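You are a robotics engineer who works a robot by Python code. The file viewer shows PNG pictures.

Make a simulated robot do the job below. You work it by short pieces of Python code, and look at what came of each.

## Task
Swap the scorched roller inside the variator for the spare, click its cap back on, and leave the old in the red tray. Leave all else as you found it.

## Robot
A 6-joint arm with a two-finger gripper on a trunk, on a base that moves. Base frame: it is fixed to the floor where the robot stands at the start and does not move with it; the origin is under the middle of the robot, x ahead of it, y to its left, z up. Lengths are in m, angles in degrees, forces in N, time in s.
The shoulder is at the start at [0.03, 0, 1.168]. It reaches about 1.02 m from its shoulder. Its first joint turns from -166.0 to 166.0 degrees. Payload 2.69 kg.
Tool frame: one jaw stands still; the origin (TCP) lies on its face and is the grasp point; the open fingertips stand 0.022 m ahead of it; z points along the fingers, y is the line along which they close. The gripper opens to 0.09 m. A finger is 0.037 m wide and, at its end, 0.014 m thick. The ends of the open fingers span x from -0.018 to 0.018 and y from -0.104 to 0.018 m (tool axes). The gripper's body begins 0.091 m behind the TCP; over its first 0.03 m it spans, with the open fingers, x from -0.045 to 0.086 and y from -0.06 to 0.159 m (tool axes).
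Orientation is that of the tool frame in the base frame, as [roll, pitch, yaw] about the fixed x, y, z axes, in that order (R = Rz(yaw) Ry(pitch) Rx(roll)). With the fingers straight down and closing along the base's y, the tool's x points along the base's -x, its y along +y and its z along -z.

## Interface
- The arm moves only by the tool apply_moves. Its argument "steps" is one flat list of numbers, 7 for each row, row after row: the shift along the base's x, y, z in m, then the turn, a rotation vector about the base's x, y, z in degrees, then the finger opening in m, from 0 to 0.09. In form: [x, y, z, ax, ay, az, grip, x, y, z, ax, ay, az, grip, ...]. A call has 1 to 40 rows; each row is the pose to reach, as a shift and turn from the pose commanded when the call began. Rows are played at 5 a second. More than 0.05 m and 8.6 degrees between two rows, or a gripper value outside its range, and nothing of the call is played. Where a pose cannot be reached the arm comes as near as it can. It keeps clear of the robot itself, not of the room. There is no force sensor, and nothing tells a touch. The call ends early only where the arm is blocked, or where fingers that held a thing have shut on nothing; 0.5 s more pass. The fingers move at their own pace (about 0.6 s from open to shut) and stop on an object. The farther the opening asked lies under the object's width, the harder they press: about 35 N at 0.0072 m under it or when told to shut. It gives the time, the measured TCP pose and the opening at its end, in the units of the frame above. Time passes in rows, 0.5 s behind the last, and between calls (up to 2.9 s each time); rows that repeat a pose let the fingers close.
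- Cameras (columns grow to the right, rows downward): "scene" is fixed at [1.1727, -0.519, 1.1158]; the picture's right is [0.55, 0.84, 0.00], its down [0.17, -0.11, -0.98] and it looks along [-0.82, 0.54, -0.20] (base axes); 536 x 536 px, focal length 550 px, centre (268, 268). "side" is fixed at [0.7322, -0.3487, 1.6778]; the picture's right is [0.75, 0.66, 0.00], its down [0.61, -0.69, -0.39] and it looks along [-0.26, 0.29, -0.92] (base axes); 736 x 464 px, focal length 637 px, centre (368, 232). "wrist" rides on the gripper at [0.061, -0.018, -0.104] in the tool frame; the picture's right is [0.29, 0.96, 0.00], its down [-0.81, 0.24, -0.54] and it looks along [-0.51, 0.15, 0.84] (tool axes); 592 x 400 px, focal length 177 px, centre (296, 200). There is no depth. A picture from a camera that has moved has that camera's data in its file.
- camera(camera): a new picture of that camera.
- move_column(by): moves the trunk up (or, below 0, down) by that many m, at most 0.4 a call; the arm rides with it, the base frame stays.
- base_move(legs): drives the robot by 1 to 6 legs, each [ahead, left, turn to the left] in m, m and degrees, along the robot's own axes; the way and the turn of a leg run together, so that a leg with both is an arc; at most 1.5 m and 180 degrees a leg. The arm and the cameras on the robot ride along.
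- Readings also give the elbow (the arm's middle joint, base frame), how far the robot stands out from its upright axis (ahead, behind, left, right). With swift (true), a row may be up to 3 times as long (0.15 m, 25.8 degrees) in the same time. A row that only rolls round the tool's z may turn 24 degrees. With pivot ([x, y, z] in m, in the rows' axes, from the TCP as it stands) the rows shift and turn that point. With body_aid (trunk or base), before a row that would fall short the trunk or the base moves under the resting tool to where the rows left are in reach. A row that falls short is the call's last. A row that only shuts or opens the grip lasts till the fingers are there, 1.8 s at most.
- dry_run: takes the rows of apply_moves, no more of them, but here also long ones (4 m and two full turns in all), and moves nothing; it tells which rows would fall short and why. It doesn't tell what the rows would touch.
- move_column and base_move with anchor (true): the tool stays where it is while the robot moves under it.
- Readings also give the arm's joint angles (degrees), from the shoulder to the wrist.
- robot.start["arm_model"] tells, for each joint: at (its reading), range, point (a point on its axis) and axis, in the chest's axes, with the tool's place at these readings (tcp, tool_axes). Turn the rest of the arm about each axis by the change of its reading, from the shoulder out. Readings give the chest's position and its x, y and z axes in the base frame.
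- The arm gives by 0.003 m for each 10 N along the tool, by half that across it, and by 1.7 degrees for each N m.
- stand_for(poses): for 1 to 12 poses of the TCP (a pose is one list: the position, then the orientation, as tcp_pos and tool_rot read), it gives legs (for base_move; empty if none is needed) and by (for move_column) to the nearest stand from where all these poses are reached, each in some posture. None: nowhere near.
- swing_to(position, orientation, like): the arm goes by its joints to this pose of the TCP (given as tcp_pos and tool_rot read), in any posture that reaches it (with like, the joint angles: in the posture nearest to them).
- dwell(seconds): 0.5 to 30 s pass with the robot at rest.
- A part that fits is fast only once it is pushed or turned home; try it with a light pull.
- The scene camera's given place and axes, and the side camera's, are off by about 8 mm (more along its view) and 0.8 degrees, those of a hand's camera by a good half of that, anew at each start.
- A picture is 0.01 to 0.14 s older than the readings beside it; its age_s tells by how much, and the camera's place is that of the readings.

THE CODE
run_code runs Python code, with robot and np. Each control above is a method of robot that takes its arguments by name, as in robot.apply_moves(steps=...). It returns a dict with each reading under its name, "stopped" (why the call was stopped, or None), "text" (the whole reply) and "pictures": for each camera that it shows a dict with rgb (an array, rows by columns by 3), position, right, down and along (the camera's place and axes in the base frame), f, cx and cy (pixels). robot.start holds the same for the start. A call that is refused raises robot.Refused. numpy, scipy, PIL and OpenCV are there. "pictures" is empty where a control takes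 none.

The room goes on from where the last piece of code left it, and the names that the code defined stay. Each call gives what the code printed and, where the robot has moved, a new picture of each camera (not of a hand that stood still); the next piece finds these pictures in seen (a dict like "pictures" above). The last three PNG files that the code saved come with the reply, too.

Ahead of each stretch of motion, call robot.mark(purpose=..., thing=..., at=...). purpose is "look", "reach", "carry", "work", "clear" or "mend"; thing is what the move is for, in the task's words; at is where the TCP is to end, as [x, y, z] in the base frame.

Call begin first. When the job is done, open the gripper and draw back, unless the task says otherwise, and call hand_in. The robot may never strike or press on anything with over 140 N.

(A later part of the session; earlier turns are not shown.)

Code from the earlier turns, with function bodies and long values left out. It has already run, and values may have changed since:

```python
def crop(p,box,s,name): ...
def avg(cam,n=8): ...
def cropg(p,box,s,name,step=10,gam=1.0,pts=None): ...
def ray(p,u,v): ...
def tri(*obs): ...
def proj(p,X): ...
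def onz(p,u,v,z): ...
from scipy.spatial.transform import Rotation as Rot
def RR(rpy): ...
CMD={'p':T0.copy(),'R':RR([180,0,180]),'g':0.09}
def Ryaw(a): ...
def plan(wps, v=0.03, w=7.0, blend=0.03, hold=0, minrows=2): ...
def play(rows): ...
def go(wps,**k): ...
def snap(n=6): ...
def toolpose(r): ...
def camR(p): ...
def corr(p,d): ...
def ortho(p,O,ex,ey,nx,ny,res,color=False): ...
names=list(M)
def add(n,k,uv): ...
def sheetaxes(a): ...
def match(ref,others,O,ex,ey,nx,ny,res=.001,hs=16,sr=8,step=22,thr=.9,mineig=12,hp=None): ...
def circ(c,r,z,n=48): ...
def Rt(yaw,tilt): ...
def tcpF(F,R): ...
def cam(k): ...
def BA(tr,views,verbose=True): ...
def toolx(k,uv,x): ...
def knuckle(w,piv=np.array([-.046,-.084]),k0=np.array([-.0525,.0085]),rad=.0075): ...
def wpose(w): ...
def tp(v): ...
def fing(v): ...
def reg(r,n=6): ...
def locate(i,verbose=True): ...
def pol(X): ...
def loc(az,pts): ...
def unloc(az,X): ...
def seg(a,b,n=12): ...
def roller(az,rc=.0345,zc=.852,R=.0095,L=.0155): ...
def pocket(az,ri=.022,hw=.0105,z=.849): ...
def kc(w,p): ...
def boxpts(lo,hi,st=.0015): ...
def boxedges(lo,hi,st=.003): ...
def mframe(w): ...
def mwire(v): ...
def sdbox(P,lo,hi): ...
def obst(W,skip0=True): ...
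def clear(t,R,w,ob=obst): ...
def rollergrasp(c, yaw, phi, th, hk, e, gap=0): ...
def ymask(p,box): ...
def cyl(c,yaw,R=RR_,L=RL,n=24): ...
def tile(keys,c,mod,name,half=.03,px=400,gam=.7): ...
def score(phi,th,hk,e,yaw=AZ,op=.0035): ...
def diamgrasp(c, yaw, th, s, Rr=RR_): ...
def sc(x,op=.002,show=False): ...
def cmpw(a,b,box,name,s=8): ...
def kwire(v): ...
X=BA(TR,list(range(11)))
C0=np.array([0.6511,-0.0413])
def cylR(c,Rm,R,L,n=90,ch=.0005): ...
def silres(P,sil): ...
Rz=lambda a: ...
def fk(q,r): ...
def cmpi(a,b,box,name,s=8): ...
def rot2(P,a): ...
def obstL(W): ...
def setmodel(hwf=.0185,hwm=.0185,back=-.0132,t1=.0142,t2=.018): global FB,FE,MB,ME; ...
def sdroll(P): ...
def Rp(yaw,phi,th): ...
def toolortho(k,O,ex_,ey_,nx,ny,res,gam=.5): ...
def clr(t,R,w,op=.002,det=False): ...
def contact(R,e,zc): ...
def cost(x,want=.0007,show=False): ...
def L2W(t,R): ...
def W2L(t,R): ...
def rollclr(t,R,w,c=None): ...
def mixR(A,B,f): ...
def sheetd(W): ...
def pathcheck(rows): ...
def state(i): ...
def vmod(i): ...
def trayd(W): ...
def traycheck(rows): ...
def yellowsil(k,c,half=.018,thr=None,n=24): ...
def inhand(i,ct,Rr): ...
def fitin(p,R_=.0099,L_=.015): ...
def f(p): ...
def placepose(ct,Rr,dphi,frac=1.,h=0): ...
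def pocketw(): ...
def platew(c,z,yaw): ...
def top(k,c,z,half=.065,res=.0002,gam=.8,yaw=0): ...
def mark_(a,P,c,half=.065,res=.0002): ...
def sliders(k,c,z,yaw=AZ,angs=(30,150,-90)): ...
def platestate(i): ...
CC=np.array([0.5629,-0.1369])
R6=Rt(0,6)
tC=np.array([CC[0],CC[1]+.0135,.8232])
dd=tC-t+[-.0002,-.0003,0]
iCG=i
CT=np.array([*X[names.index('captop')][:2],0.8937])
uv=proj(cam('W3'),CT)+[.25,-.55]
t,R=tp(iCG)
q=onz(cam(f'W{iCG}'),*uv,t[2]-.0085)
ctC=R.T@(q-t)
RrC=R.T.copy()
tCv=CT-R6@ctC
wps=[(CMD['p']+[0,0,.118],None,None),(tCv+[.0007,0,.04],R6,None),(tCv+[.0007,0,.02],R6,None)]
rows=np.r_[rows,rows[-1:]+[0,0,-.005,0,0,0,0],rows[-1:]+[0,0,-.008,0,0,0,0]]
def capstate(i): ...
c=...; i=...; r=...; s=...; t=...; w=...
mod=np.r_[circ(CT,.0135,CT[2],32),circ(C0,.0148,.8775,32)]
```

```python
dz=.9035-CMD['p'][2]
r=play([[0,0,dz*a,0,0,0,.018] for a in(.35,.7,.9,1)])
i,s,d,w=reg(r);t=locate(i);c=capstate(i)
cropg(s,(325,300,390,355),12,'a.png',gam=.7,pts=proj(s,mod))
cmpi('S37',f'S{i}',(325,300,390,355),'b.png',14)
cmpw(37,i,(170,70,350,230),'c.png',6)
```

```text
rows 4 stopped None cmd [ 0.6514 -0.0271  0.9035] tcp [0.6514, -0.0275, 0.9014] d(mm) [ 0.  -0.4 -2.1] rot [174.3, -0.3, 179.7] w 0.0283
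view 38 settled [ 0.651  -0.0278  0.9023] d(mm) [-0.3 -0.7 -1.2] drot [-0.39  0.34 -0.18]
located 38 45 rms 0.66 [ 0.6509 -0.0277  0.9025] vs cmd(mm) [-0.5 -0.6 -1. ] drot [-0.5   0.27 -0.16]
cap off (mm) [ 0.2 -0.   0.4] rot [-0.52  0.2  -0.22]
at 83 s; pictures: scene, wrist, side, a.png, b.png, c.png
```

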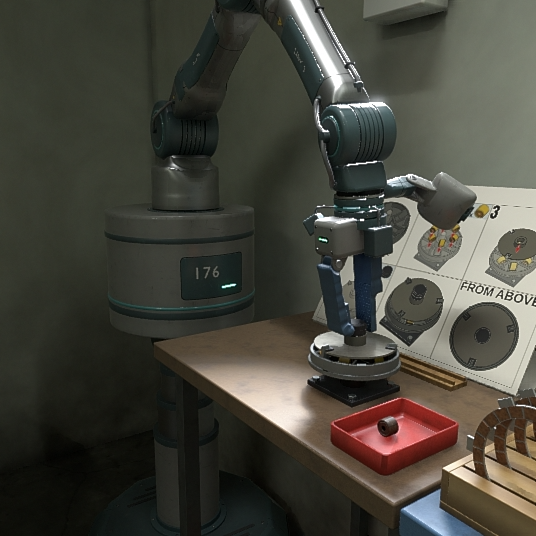

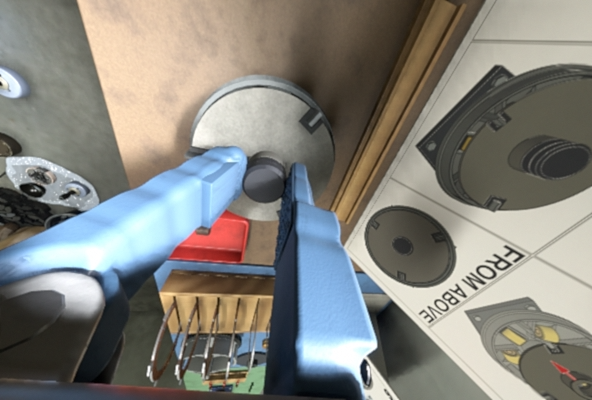

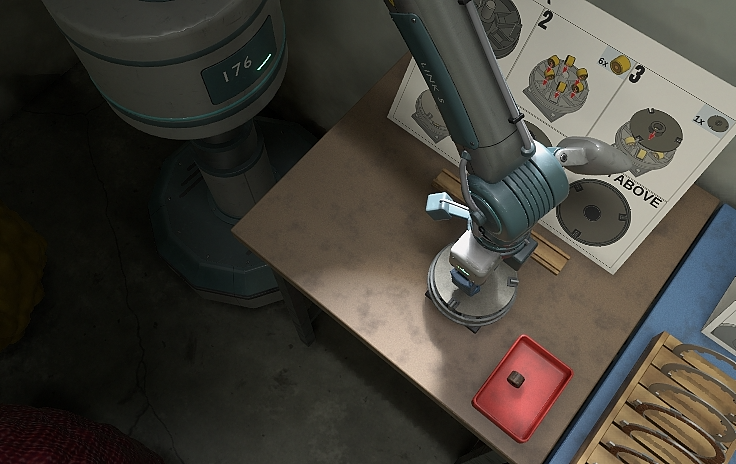

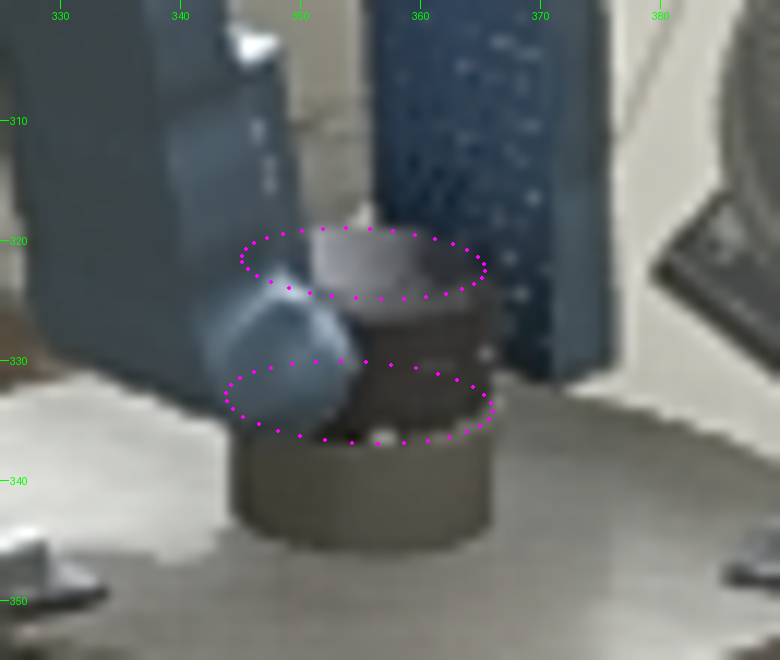

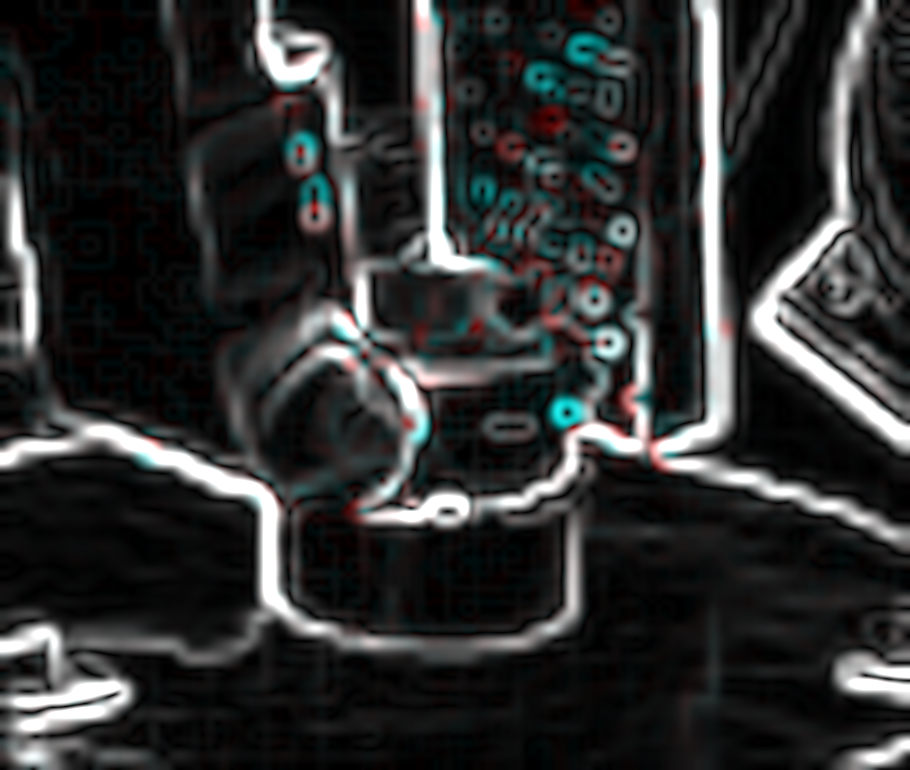

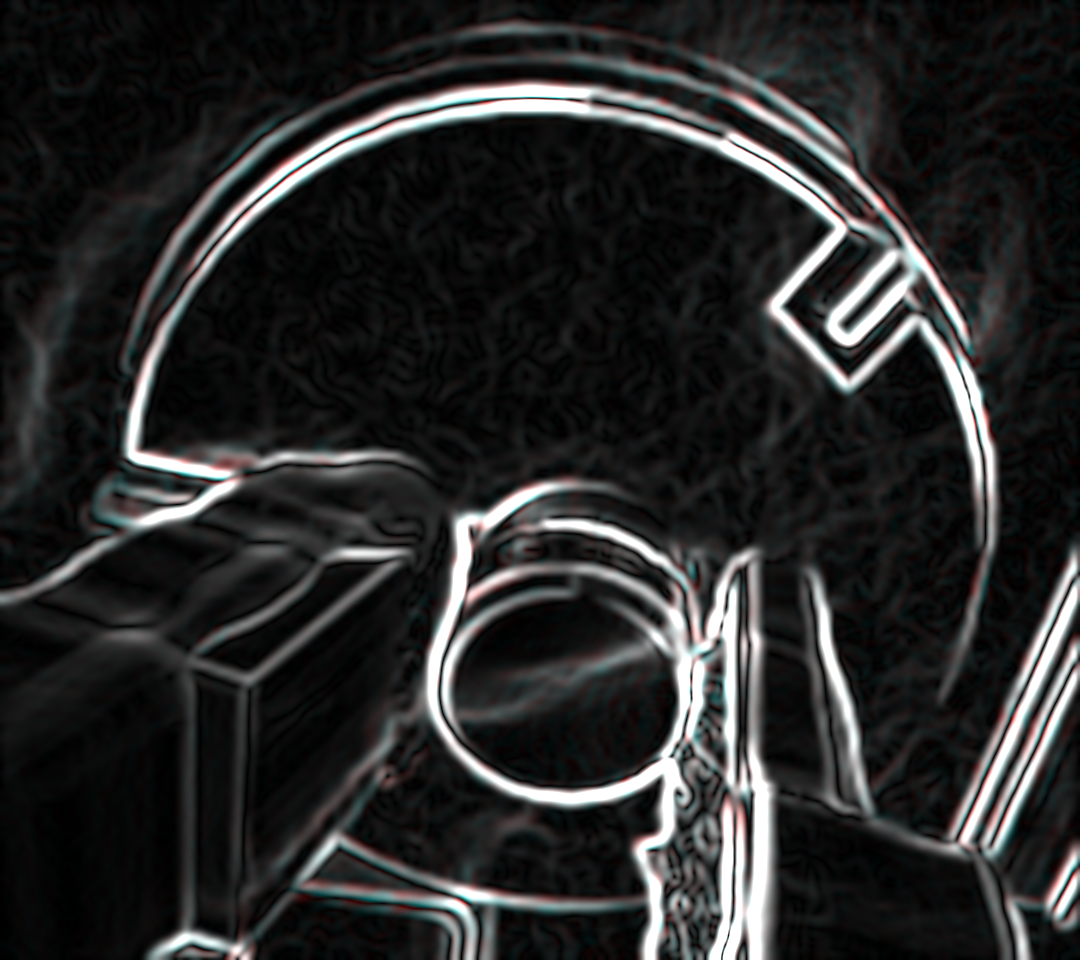

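```python
end=np.array([0.53,-0.13,1.01])
robot.mark(purpose='clear',thing='variator cap',at=end.tolist())
r=play([[0,0,-.0015,0,0,0,.026],[0,0.0005,-.0015,0,0,0,.04]])
r=go([(CMD['p']+[0,.003,.012],None,.045),(CMD['p']+[0,.004,.075],Rt(0,4),.06),(end,Rt(0,0),.09)],v=.026,blend=.035)
i,s,d,w=reg(r)
cmpi('S0',f'S{i}',(295,305,470,480),'a.png',6)
cmpi('D0',f'D{i}',(380,100,680,450),'b.png',3)
cropg(s,(295,305,470,480),6,'c.png',gam=.7)
```

```text
rows 2 stopped None cmd [ 0.6514 -0.0266  0.902 ] tcp [0.651, -0.0255, 0.9023] d(mm) [-0.4  1.1  0.3] rot [173.8, 0.0, 179.8] w 0.0407
rows 11 stopped None cmd [ 0.53 -0.13  1.01] tcp [0.5305, -0.1323, 1.0101] d(mm) [ 0.5 -2.3  0.1] rot [179.8, -0.1, -179.8] w 0.088
view 39 settled [ 0.5294 -0.1321  1.0086] d(mm) [-0.6 -2.1 -1.4] drot [0.16 0.12 0.19]
at 87 s; pictures: scene, wrist, side, a.png, b.png, c.png
```

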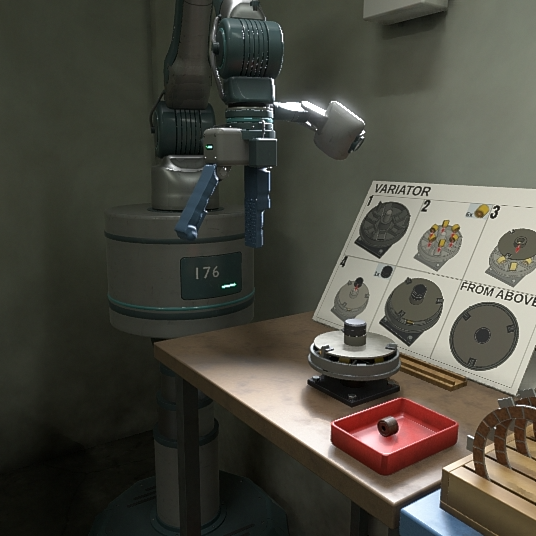

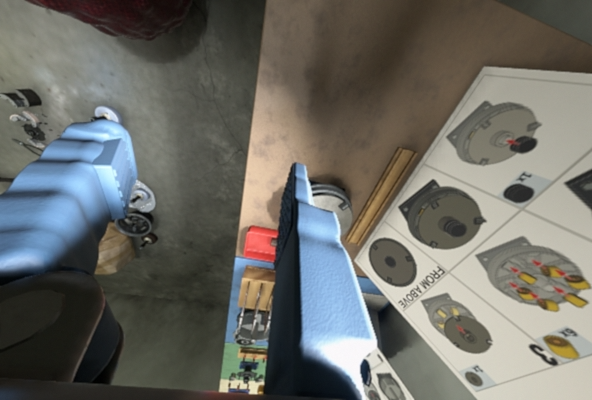

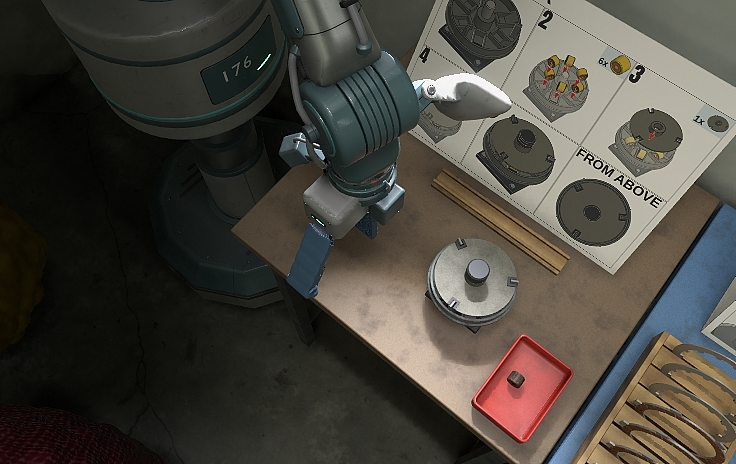

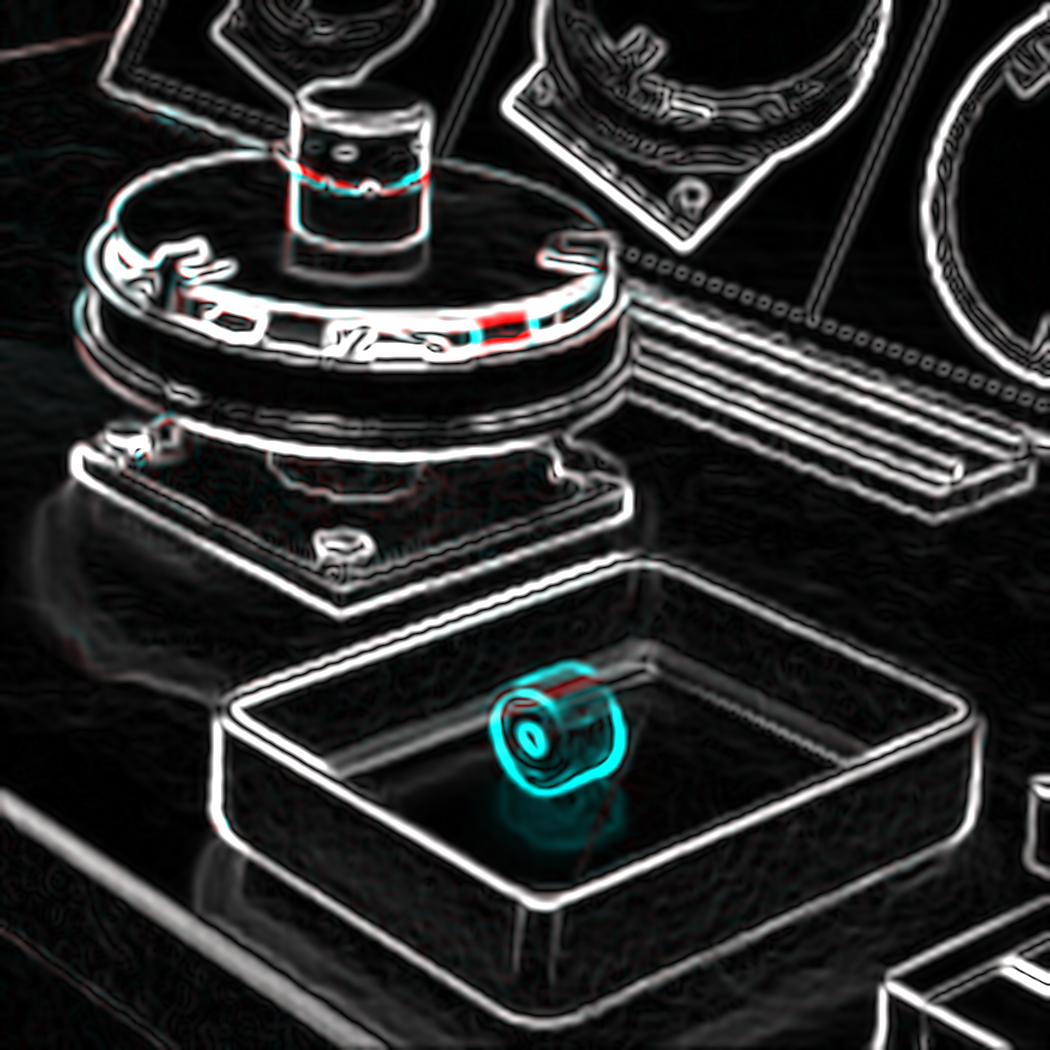

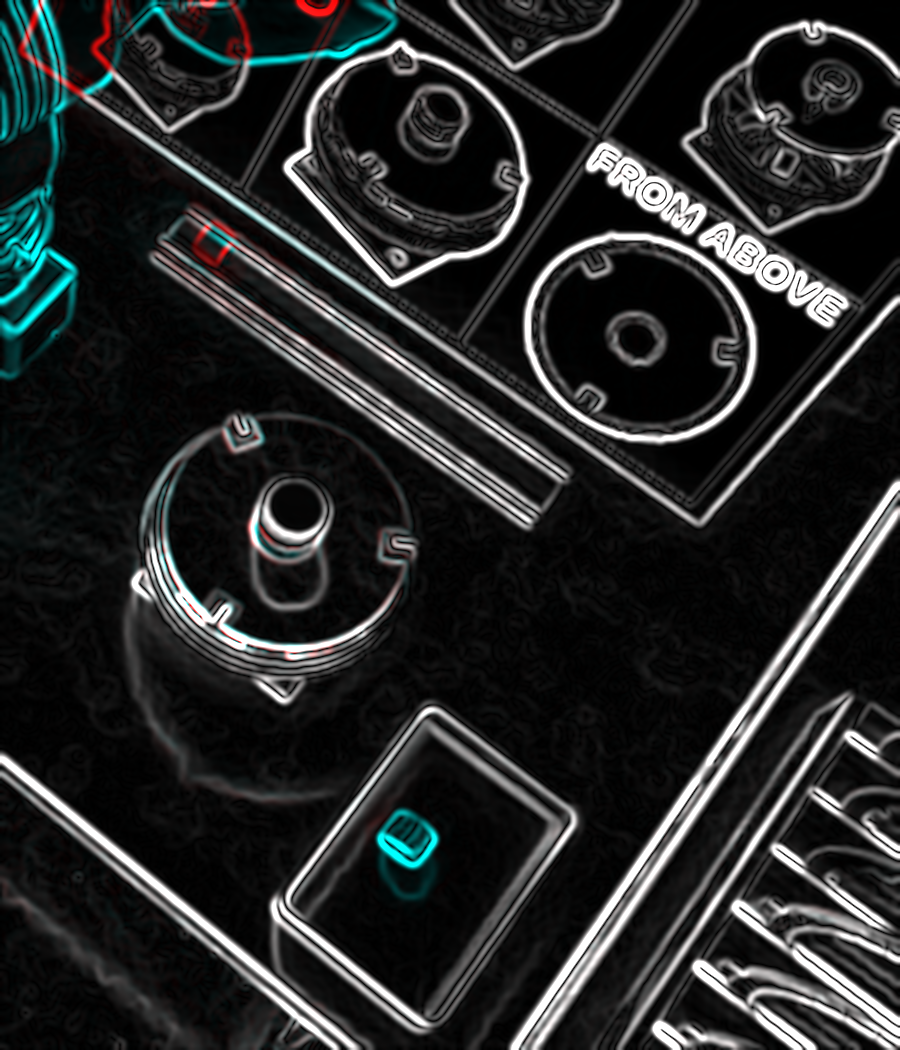

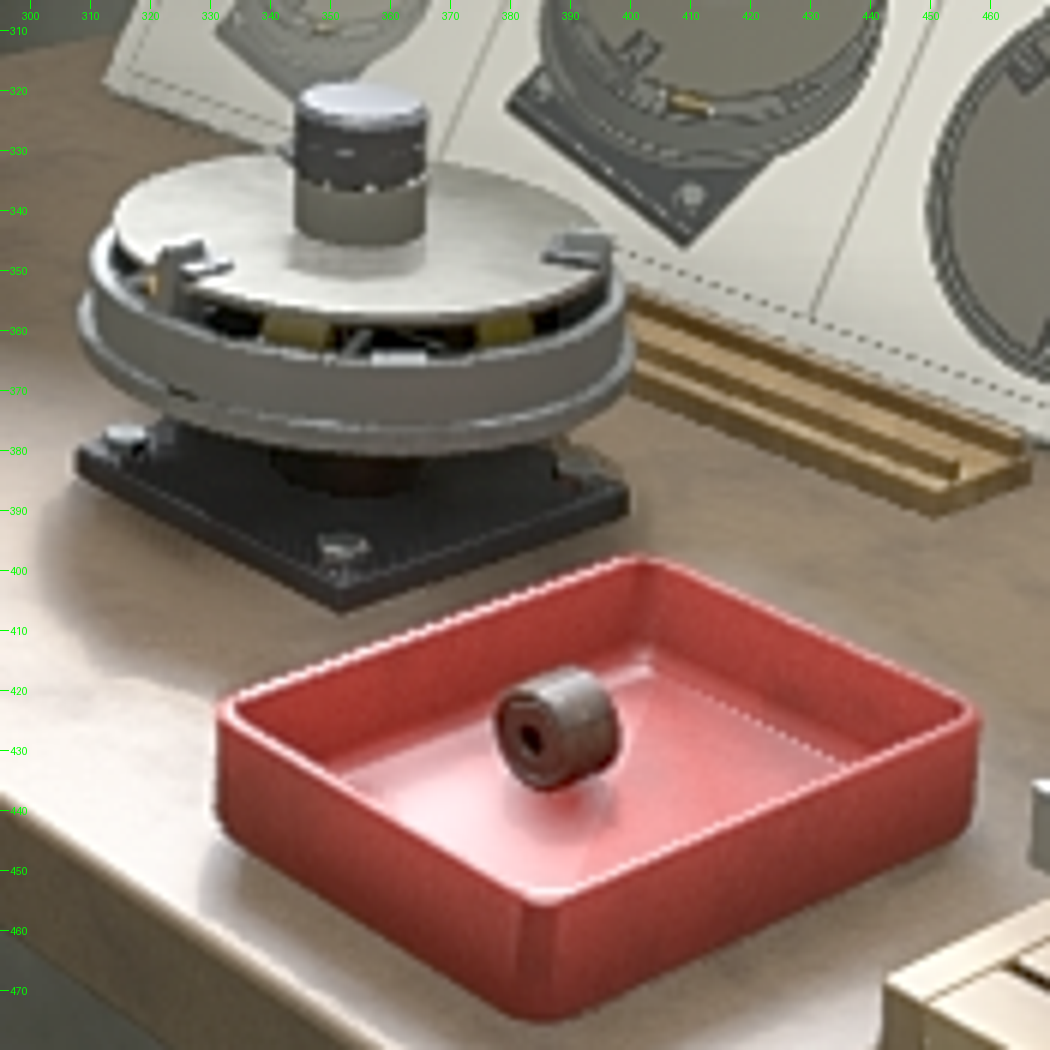

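Request:
hand_in()

```text
Handed in.
```

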